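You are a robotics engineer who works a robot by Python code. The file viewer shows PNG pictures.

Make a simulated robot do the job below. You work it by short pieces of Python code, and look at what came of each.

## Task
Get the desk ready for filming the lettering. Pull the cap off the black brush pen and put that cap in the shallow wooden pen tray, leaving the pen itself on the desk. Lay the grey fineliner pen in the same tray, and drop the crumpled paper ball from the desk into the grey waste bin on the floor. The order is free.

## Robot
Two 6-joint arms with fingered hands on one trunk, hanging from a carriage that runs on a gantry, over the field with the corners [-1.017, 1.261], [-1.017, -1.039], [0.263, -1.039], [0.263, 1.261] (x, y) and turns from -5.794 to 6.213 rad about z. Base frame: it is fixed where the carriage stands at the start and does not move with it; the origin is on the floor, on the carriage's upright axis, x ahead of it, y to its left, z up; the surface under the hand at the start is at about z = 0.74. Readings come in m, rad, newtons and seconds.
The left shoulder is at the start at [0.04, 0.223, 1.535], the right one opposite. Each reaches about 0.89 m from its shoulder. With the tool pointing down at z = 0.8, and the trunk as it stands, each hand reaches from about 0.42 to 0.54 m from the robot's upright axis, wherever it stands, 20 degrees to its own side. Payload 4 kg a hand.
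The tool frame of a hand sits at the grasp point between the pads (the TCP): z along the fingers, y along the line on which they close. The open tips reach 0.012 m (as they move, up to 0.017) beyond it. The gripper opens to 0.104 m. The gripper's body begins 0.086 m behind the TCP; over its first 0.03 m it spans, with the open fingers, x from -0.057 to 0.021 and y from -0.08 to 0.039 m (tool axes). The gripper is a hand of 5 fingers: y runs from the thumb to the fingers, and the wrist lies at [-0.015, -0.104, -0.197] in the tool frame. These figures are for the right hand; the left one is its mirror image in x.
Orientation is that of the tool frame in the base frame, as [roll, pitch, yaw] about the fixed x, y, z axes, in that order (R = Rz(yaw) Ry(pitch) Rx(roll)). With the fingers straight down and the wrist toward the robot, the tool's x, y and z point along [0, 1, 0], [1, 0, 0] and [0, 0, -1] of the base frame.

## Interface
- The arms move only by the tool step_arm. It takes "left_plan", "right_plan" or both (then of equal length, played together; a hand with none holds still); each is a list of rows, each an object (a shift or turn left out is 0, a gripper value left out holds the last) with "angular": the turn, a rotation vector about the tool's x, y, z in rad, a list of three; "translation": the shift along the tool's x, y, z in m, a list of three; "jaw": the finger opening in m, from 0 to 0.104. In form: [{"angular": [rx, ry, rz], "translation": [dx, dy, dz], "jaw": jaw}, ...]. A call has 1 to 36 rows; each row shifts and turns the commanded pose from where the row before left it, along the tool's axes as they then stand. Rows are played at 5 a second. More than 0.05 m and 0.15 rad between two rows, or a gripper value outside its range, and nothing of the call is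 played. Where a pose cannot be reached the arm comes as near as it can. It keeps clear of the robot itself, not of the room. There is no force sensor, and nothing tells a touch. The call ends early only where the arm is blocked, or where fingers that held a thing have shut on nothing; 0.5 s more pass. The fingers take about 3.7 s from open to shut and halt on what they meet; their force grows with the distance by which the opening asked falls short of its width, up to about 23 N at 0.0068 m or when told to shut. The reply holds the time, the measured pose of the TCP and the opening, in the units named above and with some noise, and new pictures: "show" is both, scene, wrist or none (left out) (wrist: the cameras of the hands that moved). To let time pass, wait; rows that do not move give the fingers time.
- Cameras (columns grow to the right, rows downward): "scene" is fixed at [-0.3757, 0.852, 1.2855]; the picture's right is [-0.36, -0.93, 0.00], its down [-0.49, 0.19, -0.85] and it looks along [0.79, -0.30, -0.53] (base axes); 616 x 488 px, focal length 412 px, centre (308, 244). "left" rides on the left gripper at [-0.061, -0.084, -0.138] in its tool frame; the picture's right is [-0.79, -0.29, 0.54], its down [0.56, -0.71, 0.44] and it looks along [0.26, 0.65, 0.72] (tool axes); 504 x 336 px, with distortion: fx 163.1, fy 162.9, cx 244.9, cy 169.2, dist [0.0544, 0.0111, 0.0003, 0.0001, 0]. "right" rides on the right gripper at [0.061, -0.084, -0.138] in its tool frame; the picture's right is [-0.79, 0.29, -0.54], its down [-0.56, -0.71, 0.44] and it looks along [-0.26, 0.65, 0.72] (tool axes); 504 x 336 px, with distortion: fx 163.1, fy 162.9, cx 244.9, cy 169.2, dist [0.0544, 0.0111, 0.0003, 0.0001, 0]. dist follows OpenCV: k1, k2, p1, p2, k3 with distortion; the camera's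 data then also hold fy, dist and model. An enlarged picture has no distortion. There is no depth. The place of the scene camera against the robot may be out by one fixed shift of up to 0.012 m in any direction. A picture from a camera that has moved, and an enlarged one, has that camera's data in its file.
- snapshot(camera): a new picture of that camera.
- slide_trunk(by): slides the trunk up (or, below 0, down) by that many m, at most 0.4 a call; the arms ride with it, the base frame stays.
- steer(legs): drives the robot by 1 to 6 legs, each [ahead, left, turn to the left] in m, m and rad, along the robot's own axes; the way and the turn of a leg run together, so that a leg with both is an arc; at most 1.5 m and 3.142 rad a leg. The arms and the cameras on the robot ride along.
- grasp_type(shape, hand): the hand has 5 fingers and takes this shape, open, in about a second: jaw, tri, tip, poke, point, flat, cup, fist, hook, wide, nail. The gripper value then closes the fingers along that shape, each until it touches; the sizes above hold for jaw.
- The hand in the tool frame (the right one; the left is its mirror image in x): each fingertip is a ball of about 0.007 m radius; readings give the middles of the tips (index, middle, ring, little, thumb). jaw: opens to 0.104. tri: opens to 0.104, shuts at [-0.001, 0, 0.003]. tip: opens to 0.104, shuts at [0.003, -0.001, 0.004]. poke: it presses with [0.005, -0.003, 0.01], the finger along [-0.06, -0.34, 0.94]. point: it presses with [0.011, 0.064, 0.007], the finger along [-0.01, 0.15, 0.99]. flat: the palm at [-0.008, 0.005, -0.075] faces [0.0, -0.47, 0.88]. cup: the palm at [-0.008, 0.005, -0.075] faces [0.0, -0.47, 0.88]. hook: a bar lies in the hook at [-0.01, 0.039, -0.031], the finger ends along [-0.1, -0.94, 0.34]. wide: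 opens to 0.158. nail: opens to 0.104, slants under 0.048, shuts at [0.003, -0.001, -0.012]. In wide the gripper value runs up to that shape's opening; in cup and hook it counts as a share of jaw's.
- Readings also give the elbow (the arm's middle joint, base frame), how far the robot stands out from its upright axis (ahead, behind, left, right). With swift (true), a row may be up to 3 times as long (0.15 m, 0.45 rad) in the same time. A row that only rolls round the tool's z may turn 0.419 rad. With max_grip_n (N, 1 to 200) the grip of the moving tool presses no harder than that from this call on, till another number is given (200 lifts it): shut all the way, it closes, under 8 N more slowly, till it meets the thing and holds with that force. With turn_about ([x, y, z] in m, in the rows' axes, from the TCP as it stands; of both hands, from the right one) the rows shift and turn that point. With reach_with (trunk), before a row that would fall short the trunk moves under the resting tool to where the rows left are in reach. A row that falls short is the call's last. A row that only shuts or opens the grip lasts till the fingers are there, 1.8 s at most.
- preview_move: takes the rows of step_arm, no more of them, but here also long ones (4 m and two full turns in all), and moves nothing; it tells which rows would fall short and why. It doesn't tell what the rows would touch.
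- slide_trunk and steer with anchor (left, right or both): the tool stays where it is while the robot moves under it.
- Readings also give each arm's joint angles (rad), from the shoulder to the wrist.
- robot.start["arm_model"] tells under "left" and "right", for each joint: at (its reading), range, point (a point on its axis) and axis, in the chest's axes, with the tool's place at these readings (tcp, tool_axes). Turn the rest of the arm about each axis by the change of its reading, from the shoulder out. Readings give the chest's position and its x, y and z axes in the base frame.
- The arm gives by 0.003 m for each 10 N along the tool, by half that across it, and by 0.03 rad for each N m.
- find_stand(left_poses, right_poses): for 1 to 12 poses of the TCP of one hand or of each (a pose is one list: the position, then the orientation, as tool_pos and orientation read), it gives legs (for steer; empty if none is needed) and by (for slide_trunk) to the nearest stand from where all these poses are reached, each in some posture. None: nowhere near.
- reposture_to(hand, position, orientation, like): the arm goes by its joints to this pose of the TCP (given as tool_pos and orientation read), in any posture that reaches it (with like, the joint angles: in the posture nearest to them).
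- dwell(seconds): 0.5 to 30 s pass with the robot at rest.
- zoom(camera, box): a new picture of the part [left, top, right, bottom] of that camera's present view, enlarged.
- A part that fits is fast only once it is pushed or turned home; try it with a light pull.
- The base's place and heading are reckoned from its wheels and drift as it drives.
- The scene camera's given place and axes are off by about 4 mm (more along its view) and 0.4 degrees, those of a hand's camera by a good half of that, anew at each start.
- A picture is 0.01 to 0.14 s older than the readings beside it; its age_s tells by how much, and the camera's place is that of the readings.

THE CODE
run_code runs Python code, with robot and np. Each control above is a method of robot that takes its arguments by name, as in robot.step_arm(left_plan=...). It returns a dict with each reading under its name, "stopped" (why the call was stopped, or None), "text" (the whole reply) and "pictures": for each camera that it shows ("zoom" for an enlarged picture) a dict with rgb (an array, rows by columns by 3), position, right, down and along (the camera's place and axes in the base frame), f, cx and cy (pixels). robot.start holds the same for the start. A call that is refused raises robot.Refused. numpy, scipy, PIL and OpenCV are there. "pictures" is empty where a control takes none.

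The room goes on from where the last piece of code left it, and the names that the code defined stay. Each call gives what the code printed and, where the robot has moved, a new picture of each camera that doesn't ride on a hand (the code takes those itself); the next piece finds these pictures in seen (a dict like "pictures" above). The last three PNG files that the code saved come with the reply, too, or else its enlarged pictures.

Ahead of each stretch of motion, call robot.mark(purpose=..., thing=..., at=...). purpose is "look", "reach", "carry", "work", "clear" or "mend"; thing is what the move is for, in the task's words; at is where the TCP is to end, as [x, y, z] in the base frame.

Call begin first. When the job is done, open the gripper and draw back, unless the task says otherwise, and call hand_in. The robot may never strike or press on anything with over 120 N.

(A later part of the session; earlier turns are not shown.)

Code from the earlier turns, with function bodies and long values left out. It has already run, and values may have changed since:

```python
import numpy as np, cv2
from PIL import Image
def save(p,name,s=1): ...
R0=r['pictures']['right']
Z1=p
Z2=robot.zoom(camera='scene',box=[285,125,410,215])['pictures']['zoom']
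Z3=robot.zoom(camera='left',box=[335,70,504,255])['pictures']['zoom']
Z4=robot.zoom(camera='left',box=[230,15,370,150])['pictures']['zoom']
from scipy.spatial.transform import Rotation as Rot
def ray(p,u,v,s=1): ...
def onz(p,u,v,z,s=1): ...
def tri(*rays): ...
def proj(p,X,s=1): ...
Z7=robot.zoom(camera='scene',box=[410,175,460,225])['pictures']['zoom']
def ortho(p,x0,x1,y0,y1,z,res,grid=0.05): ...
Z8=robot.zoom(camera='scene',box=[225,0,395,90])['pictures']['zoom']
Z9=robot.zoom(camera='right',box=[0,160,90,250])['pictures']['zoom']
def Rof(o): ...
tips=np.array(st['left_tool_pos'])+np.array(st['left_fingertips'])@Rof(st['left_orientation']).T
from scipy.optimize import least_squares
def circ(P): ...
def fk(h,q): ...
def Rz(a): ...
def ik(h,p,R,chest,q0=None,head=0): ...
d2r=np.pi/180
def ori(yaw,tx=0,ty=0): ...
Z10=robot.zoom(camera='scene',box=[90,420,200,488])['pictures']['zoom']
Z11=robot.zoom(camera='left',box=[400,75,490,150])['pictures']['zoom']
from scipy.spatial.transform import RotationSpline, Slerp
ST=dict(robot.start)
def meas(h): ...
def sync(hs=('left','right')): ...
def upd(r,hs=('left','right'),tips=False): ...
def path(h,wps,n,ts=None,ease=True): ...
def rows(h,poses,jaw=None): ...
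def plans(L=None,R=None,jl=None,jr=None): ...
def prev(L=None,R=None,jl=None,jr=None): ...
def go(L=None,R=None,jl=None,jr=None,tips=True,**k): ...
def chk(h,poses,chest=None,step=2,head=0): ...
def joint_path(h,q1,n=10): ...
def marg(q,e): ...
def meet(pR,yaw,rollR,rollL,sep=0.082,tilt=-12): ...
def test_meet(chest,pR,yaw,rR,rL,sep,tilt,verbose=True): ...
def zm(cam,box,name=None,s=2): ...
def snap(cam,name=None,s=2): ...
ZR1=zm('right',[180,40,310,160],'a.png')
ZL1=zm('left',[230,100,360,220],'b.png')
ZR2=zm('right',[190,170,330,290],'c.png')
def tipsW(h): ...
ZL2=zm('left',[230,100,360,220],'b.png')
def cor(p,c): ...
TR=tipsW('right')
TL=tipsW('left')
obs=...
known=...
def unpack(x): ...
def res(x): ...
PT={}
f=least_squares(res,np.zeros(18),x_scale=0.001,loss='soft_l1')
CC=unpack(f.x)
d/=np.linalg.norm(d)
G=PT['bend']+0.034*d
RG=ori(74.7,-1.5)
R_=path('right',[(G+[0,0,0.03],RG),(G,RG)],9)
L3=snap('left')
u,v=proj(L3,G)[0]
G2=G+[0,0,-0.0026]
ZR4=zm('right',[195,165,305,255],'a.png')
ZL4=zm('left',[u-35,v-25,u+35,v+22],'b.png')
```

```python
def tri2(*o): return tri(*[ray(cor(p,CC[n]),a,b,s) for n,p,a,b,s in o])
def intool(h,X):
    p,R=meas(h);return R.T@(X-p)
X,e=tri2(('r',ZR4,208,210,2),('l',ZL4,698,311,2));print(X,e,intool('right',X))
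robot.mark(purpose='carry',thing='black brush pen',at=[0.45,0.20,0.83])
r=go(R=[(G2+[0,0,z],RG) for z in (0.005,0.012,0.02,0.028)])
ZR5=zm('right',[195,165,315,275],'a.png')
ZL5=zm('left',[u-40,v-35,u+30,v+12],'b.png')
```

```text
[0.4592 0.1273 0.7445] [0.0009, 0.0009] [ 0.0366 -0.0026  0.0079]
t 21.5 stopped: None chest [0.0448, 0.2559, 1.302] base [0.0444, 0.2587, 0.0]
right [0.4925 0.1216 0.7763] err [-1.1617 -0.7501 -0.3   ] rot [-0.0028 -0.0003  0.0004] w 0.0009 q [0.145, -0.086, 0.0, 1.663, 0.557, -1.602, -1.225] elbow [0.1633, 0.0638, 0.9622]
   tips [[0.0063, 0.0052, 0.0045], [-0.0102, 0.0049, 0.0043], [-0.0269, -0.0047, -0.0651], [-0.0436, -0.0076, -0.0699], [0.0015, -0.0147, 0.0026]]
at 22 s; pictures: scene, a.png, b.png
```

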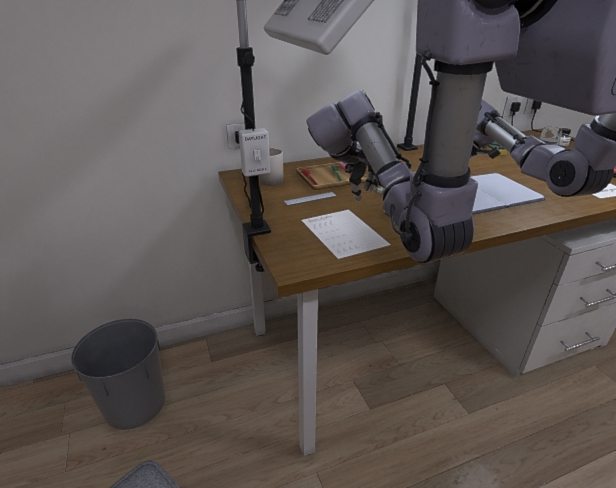

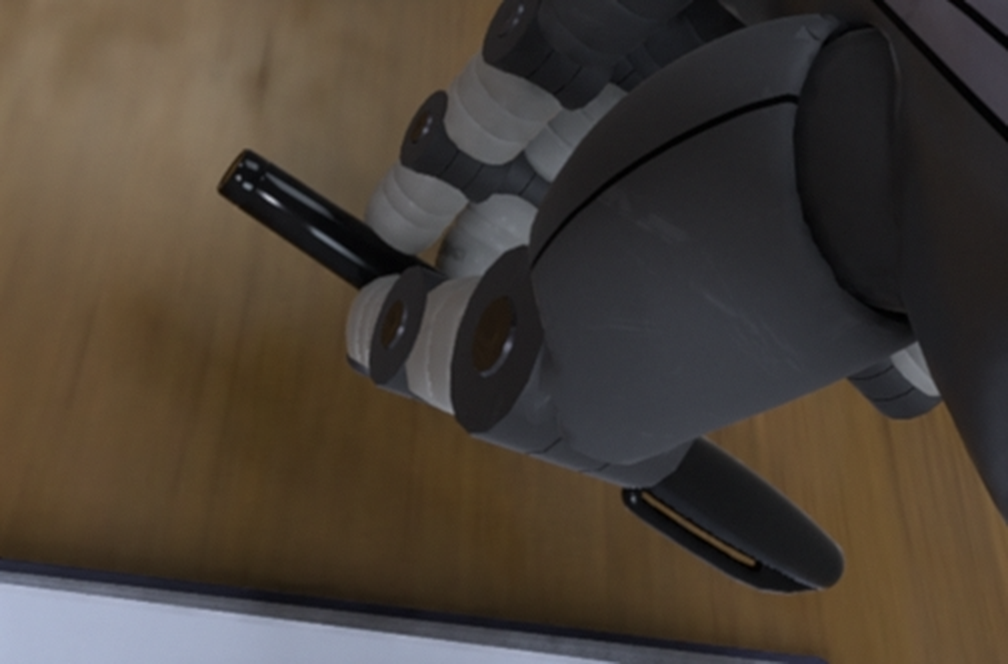

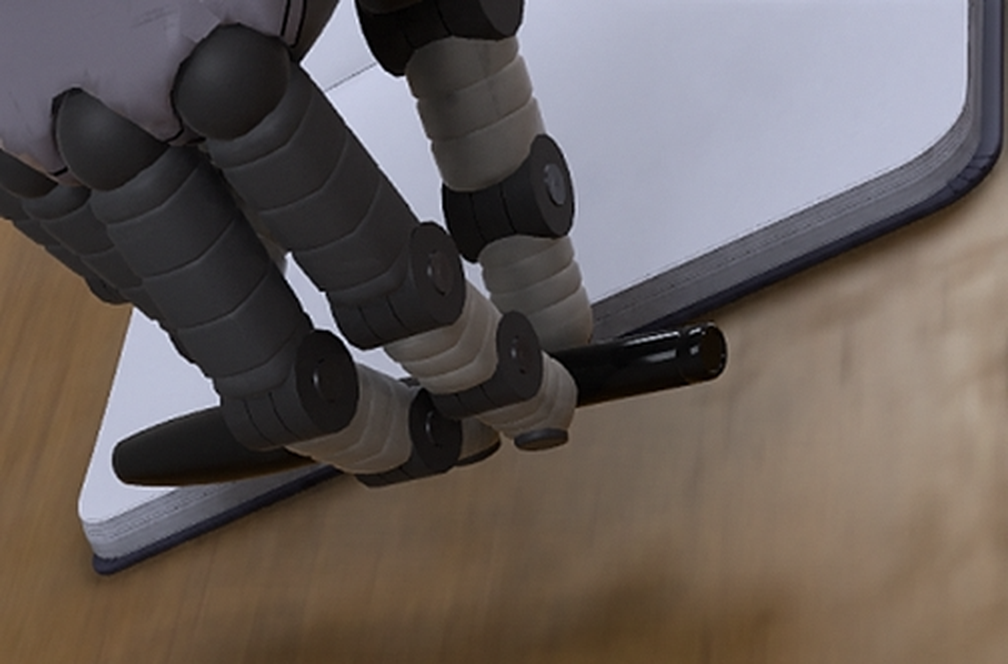

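```python
E,e=tri2(('r',ZR5,234,172,2),('l',ZL5,714,349,2));print(E,e,intool('right',E));Et=intool('right',E)
C,e=tri2(('r',ZR5,826,570,2),('l',ZL5,122,461,2));print(C,e,intool('right',C),np.linalg.norm(C-E));Ct=intool('right',C)
ax=(Ct-Et)/np.linalg.norm(Ct-Et);print(ax)
p,R=meas('right')
for el in (10,-10,-25,-40,-55):
    Xc=Et+ax*0.093+0.009*np.array([0,-np.cos(el*d2r),-np.sin(el*d2r)]);print(el,proj(cor(ZR5,CC['r']),p+R@Xc,2))
c=ST['chest position']
test_meet(c,[0.46,0.20,0.82],0,32,40,0.068,0)
test_meet(c,[0.46,0.205,0.82],0,35,42,0.068,0)
test_meet(c,[0.46,0.205,0.82],-4,35,42,0.068,0)
```

```text
[0.4593 0.1283 0.7679] [0.001, 0.001] [ 0.0338 -0.0025  0.0083]
[0.5902 0.0859 0.7702] [0.0, 0.0] [-0.1037 -0.0088  0.006 ] 0.13759795954436893
[-0.9988 -0.0461 -0.0166]
10 [[651.273  503.7184]]
-10 [[639.07  505.362]]
-25 [[631.1848 502.5066]]
-40 [[624.9764 496.4773]]
-55 [[620.81 487.8 ]]
[0.46, 0.2, 0.82] 0 32 40 0.068 0 marg 0.183 0.04 0.117 [ 0.1172  0.0109  0.      1.6343  1.2207 -1.6345 -1.4015] [ 0.3678 -0.1781  0.      1.191   1.1778 -1.5054 -1.5623] [0.2348 0.4179 0.9969] [0.543  0.4068 0.9039]
    ['every row is in reach']
[0.46, 0.205, 0.82] 0 35 42 0.068 0 marg 0.192 0.064 0.131 [ 0.12    0.0204  0.      1.6018  1.2804 -1.6166 -1.4267] [ 0.3728 -0.1553  0.      1.1667  1.2356 -1.506  -1.5855] [0.2368 0.4256 0.9964] [0.543  0.4146 0.8967]
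    ['every row is in reach']
[0.46, 0.205, 0.82] -4 35 42 0.068 0 marg 0.201 0.078 0.08 [ 0.0781  0.0211  0.      1.6515  1.2707 -1.5525 -1.3976] [ 0.4332 -0.1604  0.      1.0723  1.2338 -1.5529 -1.628 ] [0.2549 0.4239 1.0064] [0.5574 0.4083 0.8967]
    ['every row is in reach']
at 22 s; pictures: scene
```

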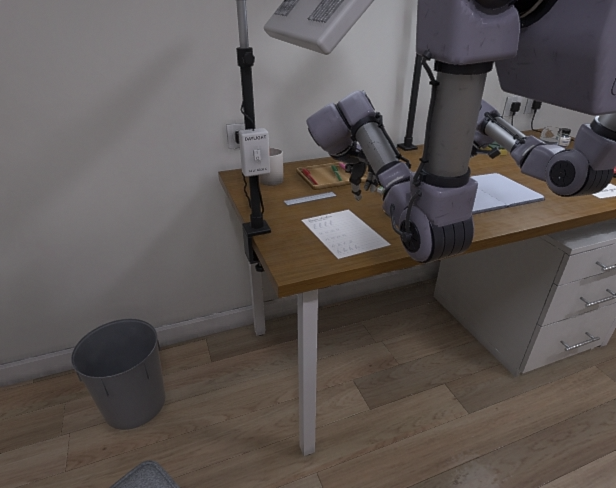

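```python
pM=np.array([0.46,0.20,0.82]);RM=ori(91,-33)
def cap_pose(pM,RM,s=0.1005,roll=40,zin=0.0015,yin=-0.0005):
    a=RM@ax;X=pM+RM@(Et+ax*s)
    z=ori(-90,-roll)[:,2];z=z-a*(a@z);z/=np.linalg.norm(z)
    R=np.array([a,np.cross(z,a),z]).T
    return X-R@np.array([0,yin,zin]),R
pC,RC=cap_pose(pM,RM);print(pC,RC)
pre=pC-0.035*RC[:,2]
R_=path('right',[([0.485,0.14,0.802],ori(79,-9)),(pM,RM)],11)
L_=path('left',[([0.50,0.30,0.862],ori(-82,-29)),(pre,RC)],11)
chk('left',L_,step=3);chk('right',R_,step=3)
r=prev(L_,R_)
if 'every row' in r['text']:
    robot.mark(purpose='reach',thing='cap of the black brush pen',at=pC.tolist())
    r=go(L_,R_)
    ZR6=zm('right',[195,165,315,275],'a.png')
    ZL6=zm('left',[200,130,380,270],'b.png')
    snap('right','c.png')
```

```text
[0.5267 0.1994 0.8121] [[ 0.9995 -0.016  -0.028 ]
 [-0.0303 -0.7659 -0.6422]
 [-0.0112  0.6427 -0.766 ]]
0 [0.441  0.3887 0.8604] [-0.075  -0.0436  0.      2.1308  0.6732 -1.6218 -0.9291] 0.0 el [0.0892 0.4639 0.9569] wr [0.3946 0.5174 1.0374]
3 [0.4731 0.3477 0.8618] [ 0.035  -0.031   0.      1.9608  0.8918 -1.5916 -1.0484] 0.0 el [0.127  0.4682 0.9593] wr [0.4411 0.509  1.0135]
6 [0.5059 0.2869 0.8609] [ 0.1908 -0.0719  0.      1.6743  1.1016 -1.5915 -1.2567] 0.0 el [0.1796 0.4541 0.9707] wr [0.5005 0.4786 0.9761]
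9 [0.525  0.2319 0.8428] [ 0.3374 -0.1299  0.      1.3337  1.1974 -1.5791 -1.4554] 0.0 el [0.2263 0.4343 0.99  ] wr [0.5431 0.4365 0.9313]
10 [0.5277 0.2219 0.8389] [ 0.369  -0.139   0.      1.2589  1.2139 -1.5749 -1.4987] 0.0 el [0.2359 0.4312 0.9951] wr [0.5499 0.4281 0.9227]
0 [0.4923 0.125  0.7817] [ 0.1388 -0.0803  0.      1.675   0.5875 -1.6049 -1.228 ] 0.0 el [0.1622 0.0605 0.9665] wr [0.4782 0.0112 0.9738]
3 [0.4838 0.1427 0.8036] [ 0.122  -0.045   0.      1.735   0.7655 -1.6421 -1.243 ] 0.0 el [0.1567 0.0483 0.9645] wr [0.474  0.0043 0.9791]
6 [0.4718 0.1703 0.8157] [ 0.1169  0.0073  0.      1.7039  1.04   -1.6382 -1.3069] 0.0 el [0.155  0.0303 0.9638] wr [ 0.4751 -0.0016  0.9589]
9 [0.4618 0.1954 0.8199] [ 0.1254  0.019   0.      1.6291  1.22   -1.6414 -1.398 ] 0.0 el [0.1579 0.0263 0.9644] wr [0.4778 0.0035 0.9338]
10 [0.46 0.2  0.82] [ 0.1283  0.0183  0.      1.6113  1.2472 -1.6437 -1.4174] 0.0 el [0.1588 0.0266 0.9647] wr [0.4783 0.0053 0.9286]
left_plan 11 max step 0.0234 0.1
right_plan 11 max step 0.011 0.079
every row is in reach
left fingertips at the last pose, as now bent (base frame): [[0.52, 0.202, 0.851], [0.538, 0.201, 0.85], [0.556, 0.262, 0.876], [0.573, 0.267, 0.879], [0.529, 0.238, 0.821]]
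right fingertips at the last pose, as now bent (base frame): [[0.454, 0.206, 0.819], [0.47, 0.206, 0.819], [0.488, 0.16, 0.872], [0.504, 0.155, 0.874], [0.459, 0.189, 0.81]]
t 24.2 stopped: None chest [0.0448, 0.2559, 1.302] base [0.0444, 0.2587, 0.0]
left [0.5287 0.2215 0.8388] err [ 1.0469 -0.3569 -0.0785] rot [-0.0055  0.002   0.0014] w 0.0328 q [0.372, -0.138, 0.0, 1.257, 1.22, -1.571, -1.496] elbow [0.235, 0.4329, 0.9934]
   tips [[-0.0079, 0.0221, 0.0045], [0.0102, 0.0224, 0.0038], [0.0259, -0.0071, -0.0542], [0.0423, -0.0101, -0.0615], [0.0004, -0.0227, 0.0023]]
right [0.4582 0.1993 0.8198] err [-1.8 -0.7 -0.2] rot [-0.0014  0.003   0.0001] w 0.0021 q [0.129, 0.019, 0.0, 1.614, 1.25, -1.648, -1.412] elbow [0.1572, 0.0277, 0.9627]
   tips [[0.0063, 0.0052, 0.0045], [-0.0095, 0.004, 0.003], [-0.0271, -0.0043, -0.066], [-0.0434, -0.0069, -0.0702], [0.0019, -0.0144, 0.0035]]
at 24 s; pictures: scene, a.png, b.png, c.png
```

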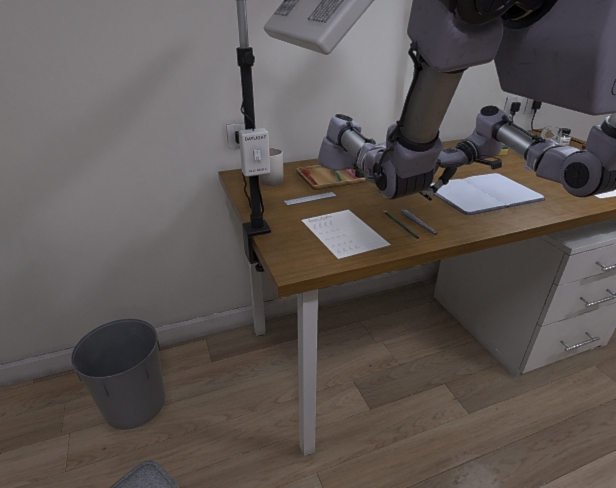

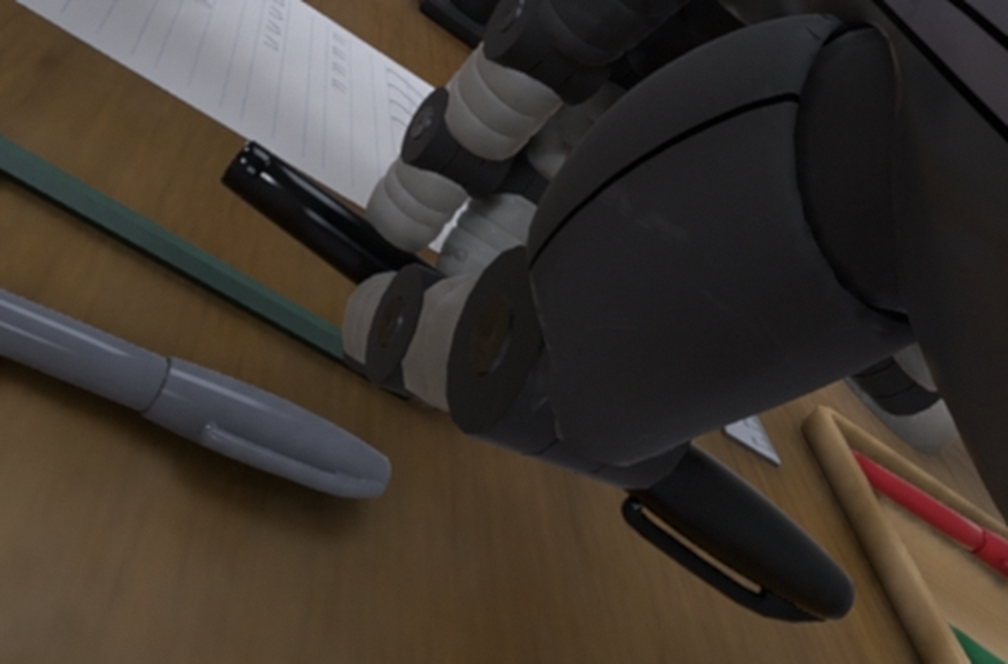

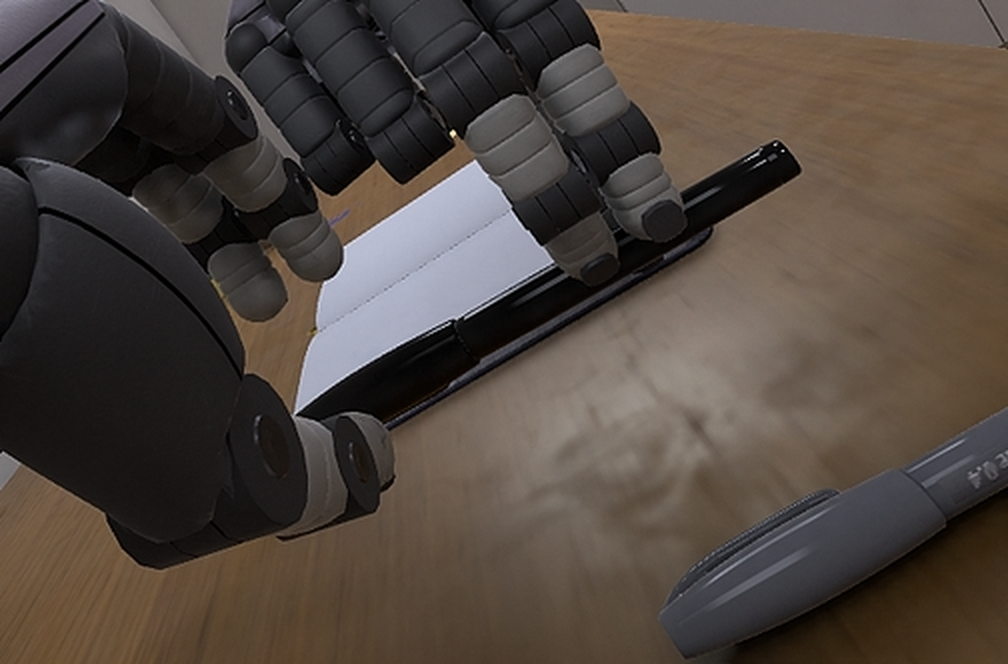

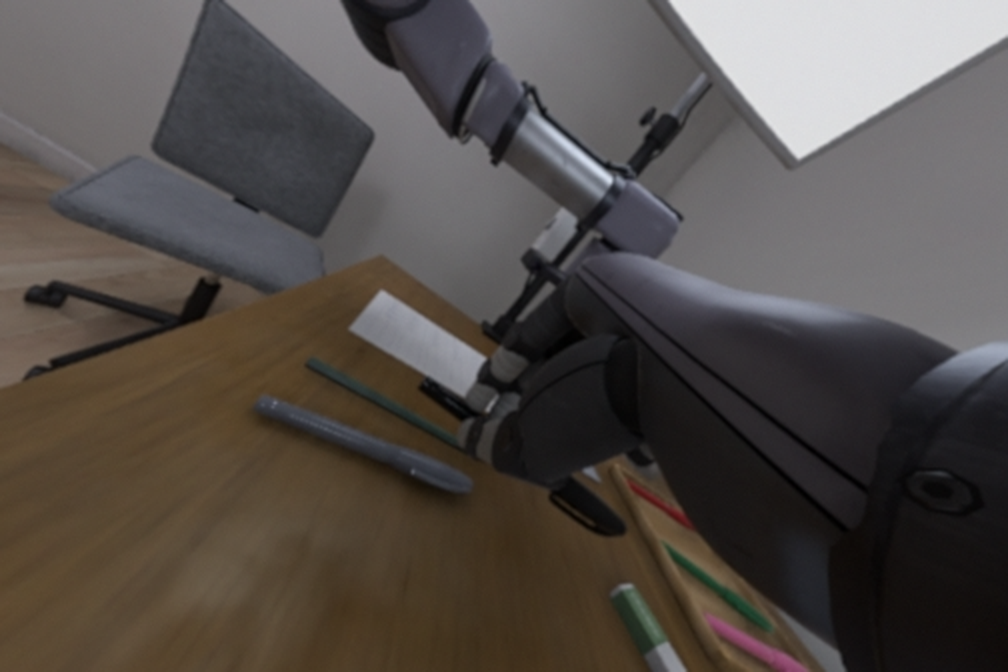

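```python
R6=snap('right')
E,e=tri2(('r',ZR6,236,161,2),('l',ZL6,791,156,2));print(E,e,intool('right',E))
# cap end on the right camera's ray at the pen's length from E, joint from the left camera
def f_(x):
    a=np.array([1,x[0],x[1]]);a/=np.linalg.norm(a)
    o1,d1=ray(cor(ZR6,CC['r']),836,598,2);o2,d2=ray(cor(ZL6,CC['l']),462,342,2)
    return np.r_[np.cross(E+a*0.1376-o1,d1),np.cross(E+a*x[2]-o2,d2)]
s_=least_squares(f_,[0,0,0.082]);a=np.array([1,*s_.x[:2]]);a/=np.linalg.norm(a);print(s_.x,s_.fun,a)
print('right tool',intool('right',E+a*0.034),intool('right',E+a*0.1376))
print('cap point',E+a*0.1005,'left tool',intool('left',E+a*0.1005),meas('left')[1].T@a)
print('lamp far corner',tri2(('r',R6,790,169,2),('s',Z8,298,243,1.8)))
print('chair seat corner',tri2(('r',R6,50,203,2),('s',Z10,335,345,1)))
Zs=zm('scene',[400,165,460,215],'a.png',1.5)
```

```text
[0.4253 0.2054 0.8123] [0.0003, 0.0003] [0.0328 0.0014 0.01  ]
[-0.1055 -0.0171  0.0807] [ 0. -0. -0.  0.  0.  0.] [ 0.9943 -0.1049 -0.017 ]
right tool [-0.0009 -0.0023  0.0082] [-0.1037 -0.0137  0.0025]
cap point [0.5252 0.1948 0.8105] left tool [-0.0024  0.0021  0.0389] [0.9971 0.0554 0.0523]
lamp far corner (array([0.6915, 0.5406, 1.1807]), [0.0017, 0.0017])
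chair seat corner (array([-0.0354,  0.8215,  0.5702]), [0.1812, 0.1812])
at 24 s; pictures: a.png
```

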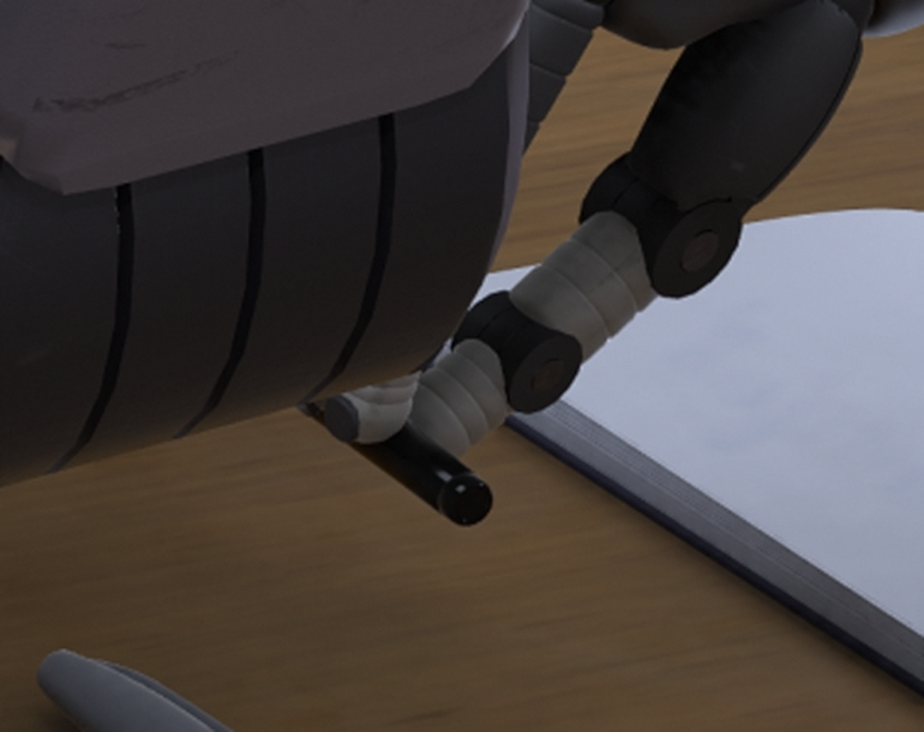

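```python
E3,e=tri2(('r',ZR6,236,161,2),('l',ZL6,791,156,2),('s',Zs,466,499,1.5));print(E3,e)
E=E3;s_=least_squares(f_,[0,0,0.082]);a=np.array([1,*s_.x[:2]]);a/=np.linalg.norm(a);print(s_.x,a)
X=E+a*0.099
z=ori(-90,-40)[:,2];z=z-a*(a@z);z/=np.linalg.norm(z);RC=np.array([a,np.cross(z,a),z]).T
pC=X-RC@np.array([0,-0.0005,0.0015]);print(pC)
L_=path('left',[(pC,RC)],6)
r=prev(L_,None,0.022)
if 'every row' in r['text']:
    robot.mark(purpose='reach',thing='cap of the black brush pen',at=pC.tolist())
    r=go(L_,None,[None,None,0.024,None,None,None])
    print(ST['right_fingertips'])
    ZR7=zm('right',[195,165,335,285],'a.png')
    ZL7=zm('left',[200,130,380,270],'b.png')
```

```text
[0.4251 0.2048 0.8123] [0.0004, 0.0003, 0.0003]
[-0.1014 -0.0172  0.081 ] [ 0.9948 -0.1009 -0.0171]
[0.5236 0.1954 0.812 ]
left_plan 6 max step 0.0081 0.015
every row is in reach
left fingertips at the last pose, as now bent (base frame): [[0.515, 0.176, 0.824], [0.533, 0.174, 0.824], [0.555, 0.233, 0.849], [0.572, 0.238, 0.852], [0.526, 0.212, 0.795]]
t 25.8 stopped: None chest [0.0449, 0.2559, 1.302] base [0.0445, 0.2587, 0.0]
left [0.526  0.1964 0.8126] err [2.3858 1.036  0.5628] rot [-0.006   0.0025  0.0012] w 0.0236 q [0.461, -0.176, 0.0, 1.023, 1.19, -1.564, -1.632] elbow [0.2603, 0.4195, 1.0076]
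   tips [[-0.0067, 0.016, 0.0036], [0.0101, 0.0183, 0.0031], [0.0262, -0.0069, -0.0554], [0.0422, -0.0098, -0.0627], [-0.0009, -0.0172, 0.0016]]
[[0.0063, 0.0052, 0.0045], [-0.0095, 0.004, 0.003], [-0.0271, -0.0043, -0.066], [-0.0435, -0.0072, -0.0717], [0.0019, -0.0144, 0.0035]]
at 26 s; pictures: scene, a.png, b.png
```

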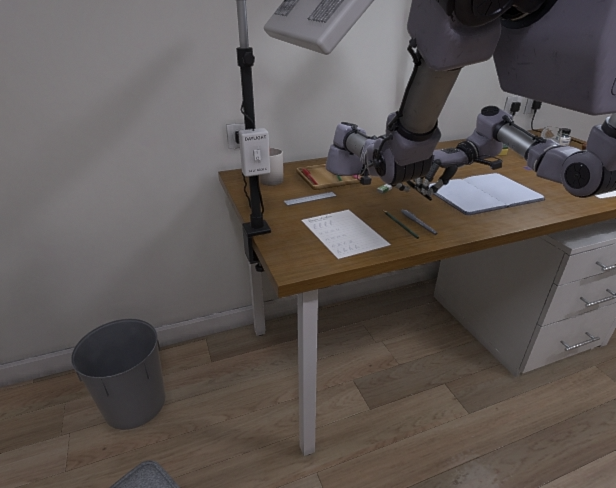

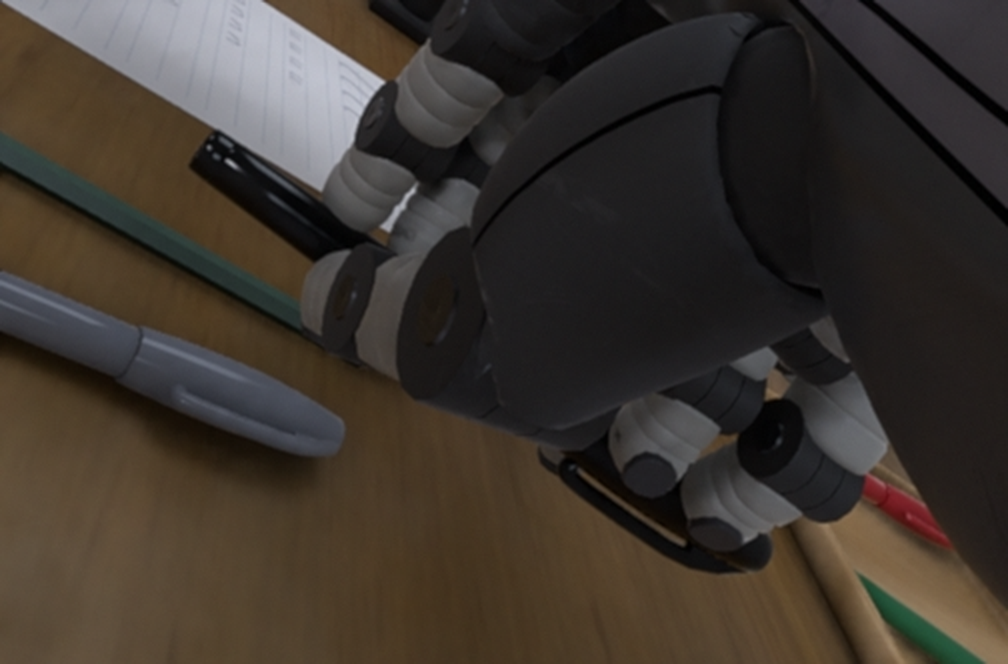

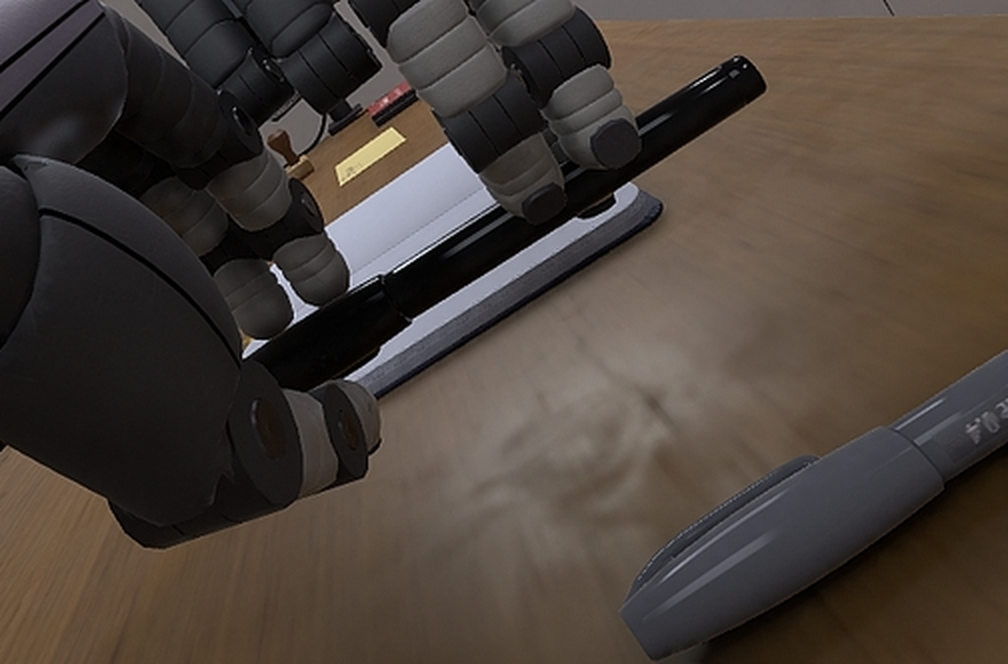

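```python
E,e=tri2(('r',ZR7,203,147,2),('l',ZL7,754,73,2));print(E,e)
def f_(x):
    a=np.array([1,x[0],x[1]]);a/=np.linalg.norm(a)
    o1,d1=ray(cor(ZR7,CC['r']),758,552,2);o2,d2=ray(cor(ZL7,CC['l']),398,297,2)
    return np.r_[np.cross(E+a*0.1376-o1,d1),np.cross(E+a*x[2]-o2,d2)]
s_=least_squares(f_,[0,0,0.082]);a=np.array([1,*s_.x[:2]]);a/=np.linalg.norm(a);print(s_.x,a)
for s in (0.081,0.095,0.11): print(s,intool('left',E+a*s))
print(proj(cor(ZR7,CC['r']),tipsW('left'),2));print(proj(cor(ZL7,CC['l']),tipsW('left'),2));print(proj(cor(ZL7,CC['l']),tipsW('right'),2))
Zs=zm('scene',[390,165,450,215],'a.png',1.5)
```

```text
[0.4245 0.2033 0.8114] [0.0008, 0.0008]
[-0.0942 -0.0216  0.0798] [ 0.9954 -0.0938 -0.0215]
0.081 [-0.0207 -0.0001  0.0044]
0.095 [-0.0067 -0.0001  0.0044]
0.11 [ 0.0083 -0.0002  0.0043]
[[656.5909 447.2915]
 [734.5197 497.0206]
 [794.7904 269.0123]
 [842.2438 280.7428]
 [581.8629 429.489 ]]
[[315.8315 275.8719]
 [254.0589 305.5822]
 [  8.889  360.872 ]
 [-97.0153 413.5288]
 [337.8689 417.8226]]
[[607.7639 125.5915]
 [530.3069 170.1007]
 [299.4616   1.0464]
 [239.107   30.8739]
 [586.1486 167.1502]]
at 26 s; pictures: a.png
```

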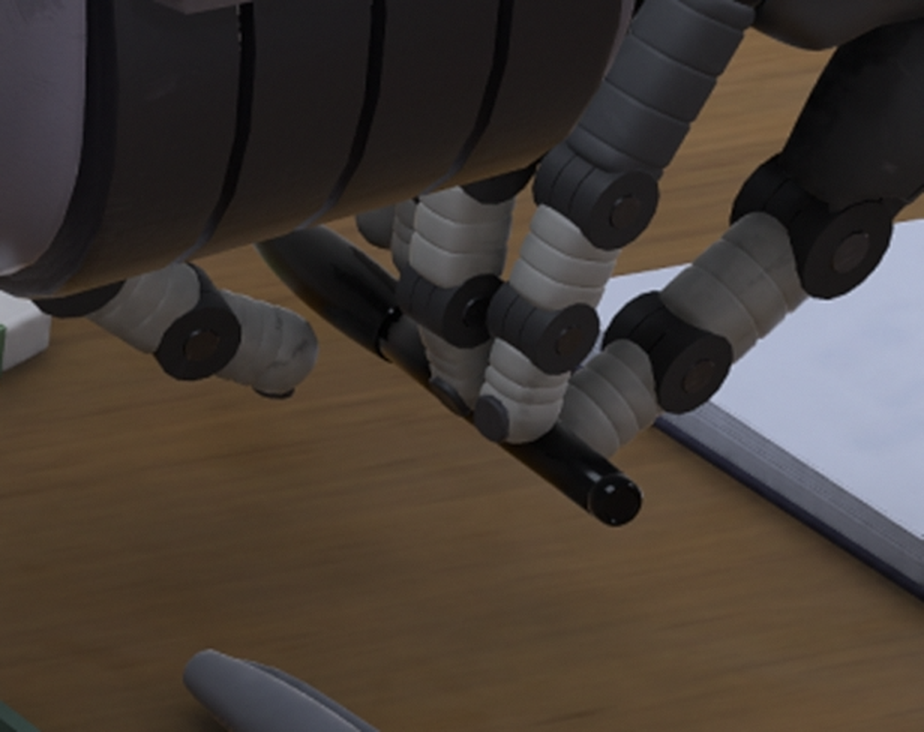

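```python
pC2=pC+RC@np.array([-0.001,0,0.0035])
robot.mark(purpose='reach',thing='cap of the black brush pen',at=pC2.tolist())
r=go([(pC2,RC)]*3,None,[None,None,0.0],max_grip_n=18)
print(ST['right_fingertips'],ST['right_width'],ST['right_tool_pos'])
ZR8=zm('right',[195,165,335,285],'a.png')
ZL8=zm('left',[200,130,380,270],'b.png')
Zs=zm('scene',[390,165,450,215],'c.png',1.5)
```

```text
t 27.9 stopped: None chest [0.0448, 0.2559, 1.302] base [0.0444, 0.2587, 0.0]
left [0.5229 0.1929 0.8086] err [ 0.5526 -0.3359 -0.7696] rot [-0.0024 -0.0018  0.0001] w 0.005 q [0.457, -0.182, 0.0, 1.019, 1.18, -1.557, -1.642] elbow [0.2592, 0.4167, 1.0103]
   tips [[-0.0061, 0.0048, 0.0013], [0.0098, 0.0027, 0.0014], [0.0263, -0.0068, -0.0598], [0.0415, -0.0103, -0.0664], [-0.0005, -0.0036, -0.0004]]
[[0.0067, 0.0031, 0.0032], [-0.0103, 0.002, 0.0016], [-0.0271, -0.0043, -0.066], [-0.0424, -0.0076, -0.0694], [0.0011, -0.0077, 0.0011]] 0.0023 [0.459, 0.2, 0.8198]
at 28 s; pictures: scene, a.png, b.png, c.png
```

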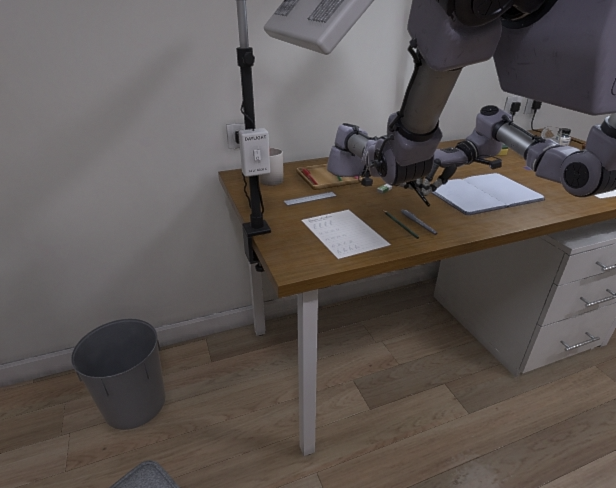

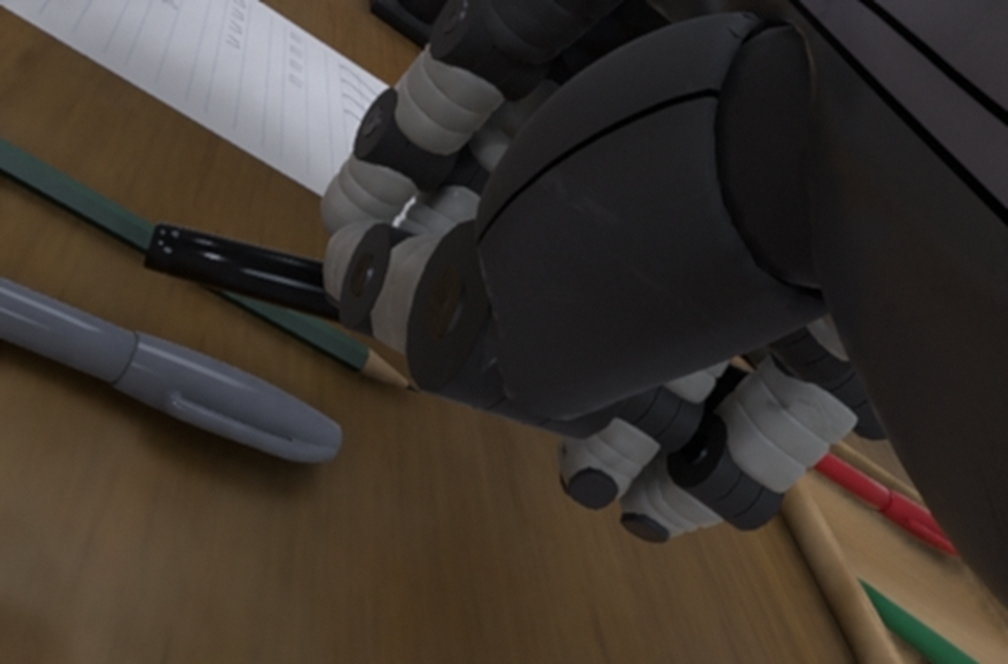

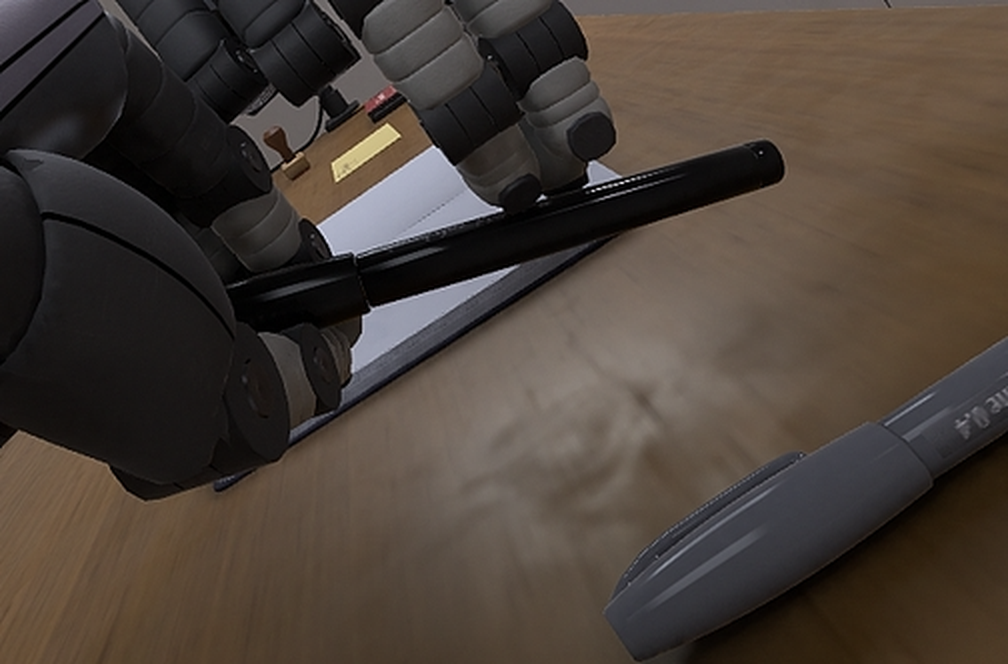

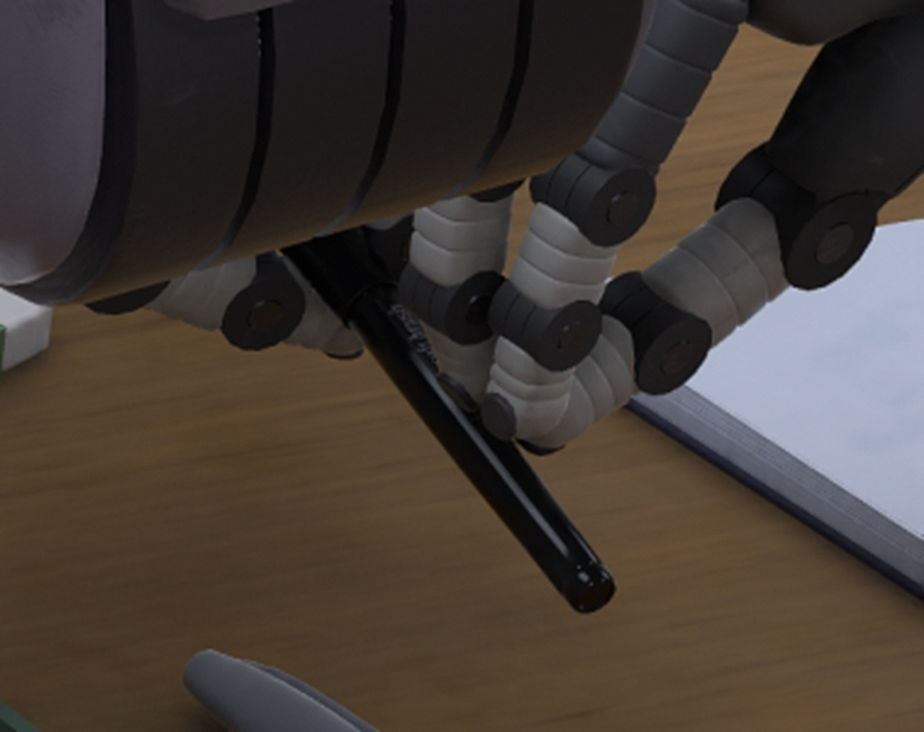

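```python
E,e=tri2(('r',ZR8,150,246,2),('l',ZL8,777,160,2),('s',Zs,592,592,1.5));print(E,e)
J,e=tri2(('l',ZL8,361,285,2),('s',Zs,365,305,1.5));print(J,e,np.linalg.norm(J-E))
a=(J-E)/np.linalg.norm(J-E);print(a)
for s in (0,0.034,0.045,0.081,0.1,0.11,0.1376): print(s,intool('left',E+a*s),intool('right',E+a*s))
ZL9=zm('left',[210,160,280,225],'b.png')
ZR9=zm('right',[265,215,335,275],'a.png')
for n in 'ab':
    im=np.array(Image.open(n+'.png')).astype(float)/255;Image.fromarray((im**0.55*255).astype(np.uint8)).save(n+'.png')
```

```text
[0.4283 0.2023 0.7914] [0.0003, 0.0001, 0.0004]
[0.5047 0.2043 0.8165] [0.0002, 0.0002] 0.08040594694739141
[0.9497 0.0249 0.3122]
0 [-0.0948 -0.0118  0.0144] [ 0.0306 -0.0131  0.0254]
0.034 [-0.0629 -0.0079  0.0032] [-0.0017 -0.0071  0.0166]
0.045 [-0.0526 -0.0066 -0.0004] [-0.0122 -0.0051  0.0138]
0.081 [-0.0188 -0.0023 -0.0121] [-0.0463  0.0013  0.0044]
0.1 [-0.001  -0.0001 -0.0184] [-0.0644  0.0047 -0.0005]
0.11 [ 0.0084  0.0011 -0.0216] [-0.0739  0.0065 -0.0031]
0.1376 [ 0.0342  0.0043 -0.0307] [-0.1001  0.0114 -0.0102]
at 28 s; pictures: a.png, b.png
```

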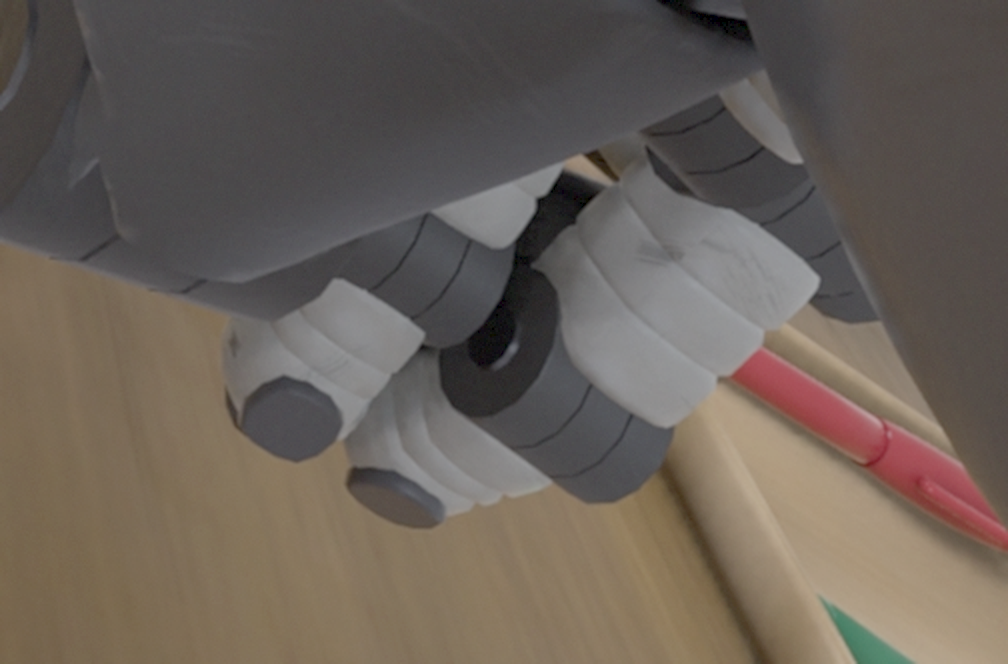

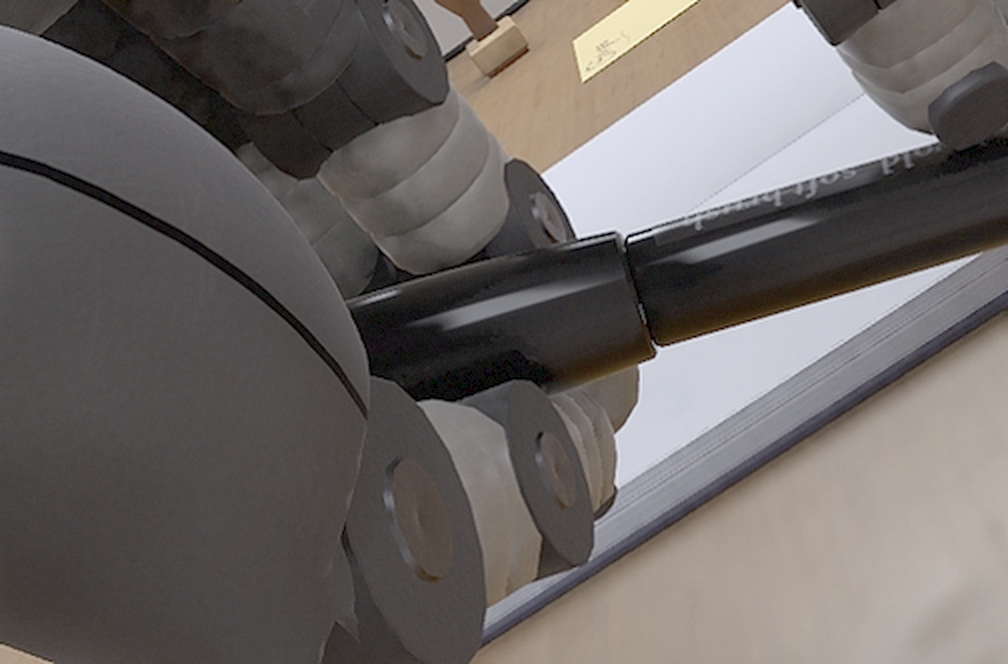

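```python
z=RM[:,2].copy();z=z-a*(a@z);z/=np.linalg.norm(z);RB=np.array([-a,np.cross(z,-a),z]).T
pB=E+a*0.031-RB@np.array([0,-0.0007,0.0045]);print(pB,RB)
Rh=Slerp([0,1],Rot.from_matrix([RM,RB]))
R_=[(pM-0.004*RM[:,2],RM),(pM-0.006*RM[:,2],Rh(0.15).as_matrix())]
st_=R_[-1][0];mid=pB-0.016*RB[:,2]
R_+=[(st_+(mid-st_)*k,Rh(0.15+0.85*k).as_matrix()) for k in (0.25,0.5,0.75,1)]
R_+=[(mid+(pB-mid)*k,RB) for k in (0.2,0.5,0.8,1)]
r=prev(None,R_,None,0.024)
if 'every row' in r['text']:
    robot.mark(purpose='mend',thing='black brush pen',at=pB.tolist())
    r=go(None,R_,None,0.024)
    print(ST['left_fingertips'])
    ZR10=zm('right',[195,165,305,255],'a.png')
    ZL10=zm('left',[250,130,360,215],'b.png')
    Zs=zm('scene',[395,170,445,212],'c.png',1.5)
```

```text
[0.4565 0.2011 0.805 ] [[-0.9497 -0.1975  0.2431]
 [-0.0249  0.8212  0.5702]
 [-0.3122  0.5354 -0.7848]]
right_plan 10 max step 0.0048 0.068
every row is in reach
right fingertips at the last pose, as now bent (base frame): [[0.451, 0.205, 0.802], [0.466, 0.204, 0.807], [0.467, 0.16, 0.863], [0.482, 0.156, 0.87], [0.457, 0.195, 0.8]]
t 30.4 stopped: None chest [0.0449, 0.2558, 1.302] base [0.0444, 0.2587, 0.0]
right [0.456  0.1991 0.8055] err [-0.54   -1.9963  0.5149] rot [-0.002   0.0005 -0.0003] w 0.0229 q [0.035, 0.031, 0.0, 1.669, 1.283, -1.534, -1.756] elbow [0.1258, 0.0205, 0.9585]
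   tips [[0.0069, 0.0191, 0.0042], [-0.0103, 0.019, 0.004], [-0.0257, -0.0071, -0.0558], [-0.0415, -0.0083, -0.0611], [0.0004, -0.0205, 0.0028]]
[[-0.0058, 0.0037, 0.0043], [0.0096, 0.0024, 0.0028], [0.0271, -0.0054, -0.0656], [0.0435, -0.0069, -0.0709], [0.0005, -0.0009, 0.0001]]
at 30 s; pictures: scene, a.png, b.png, c.png
```

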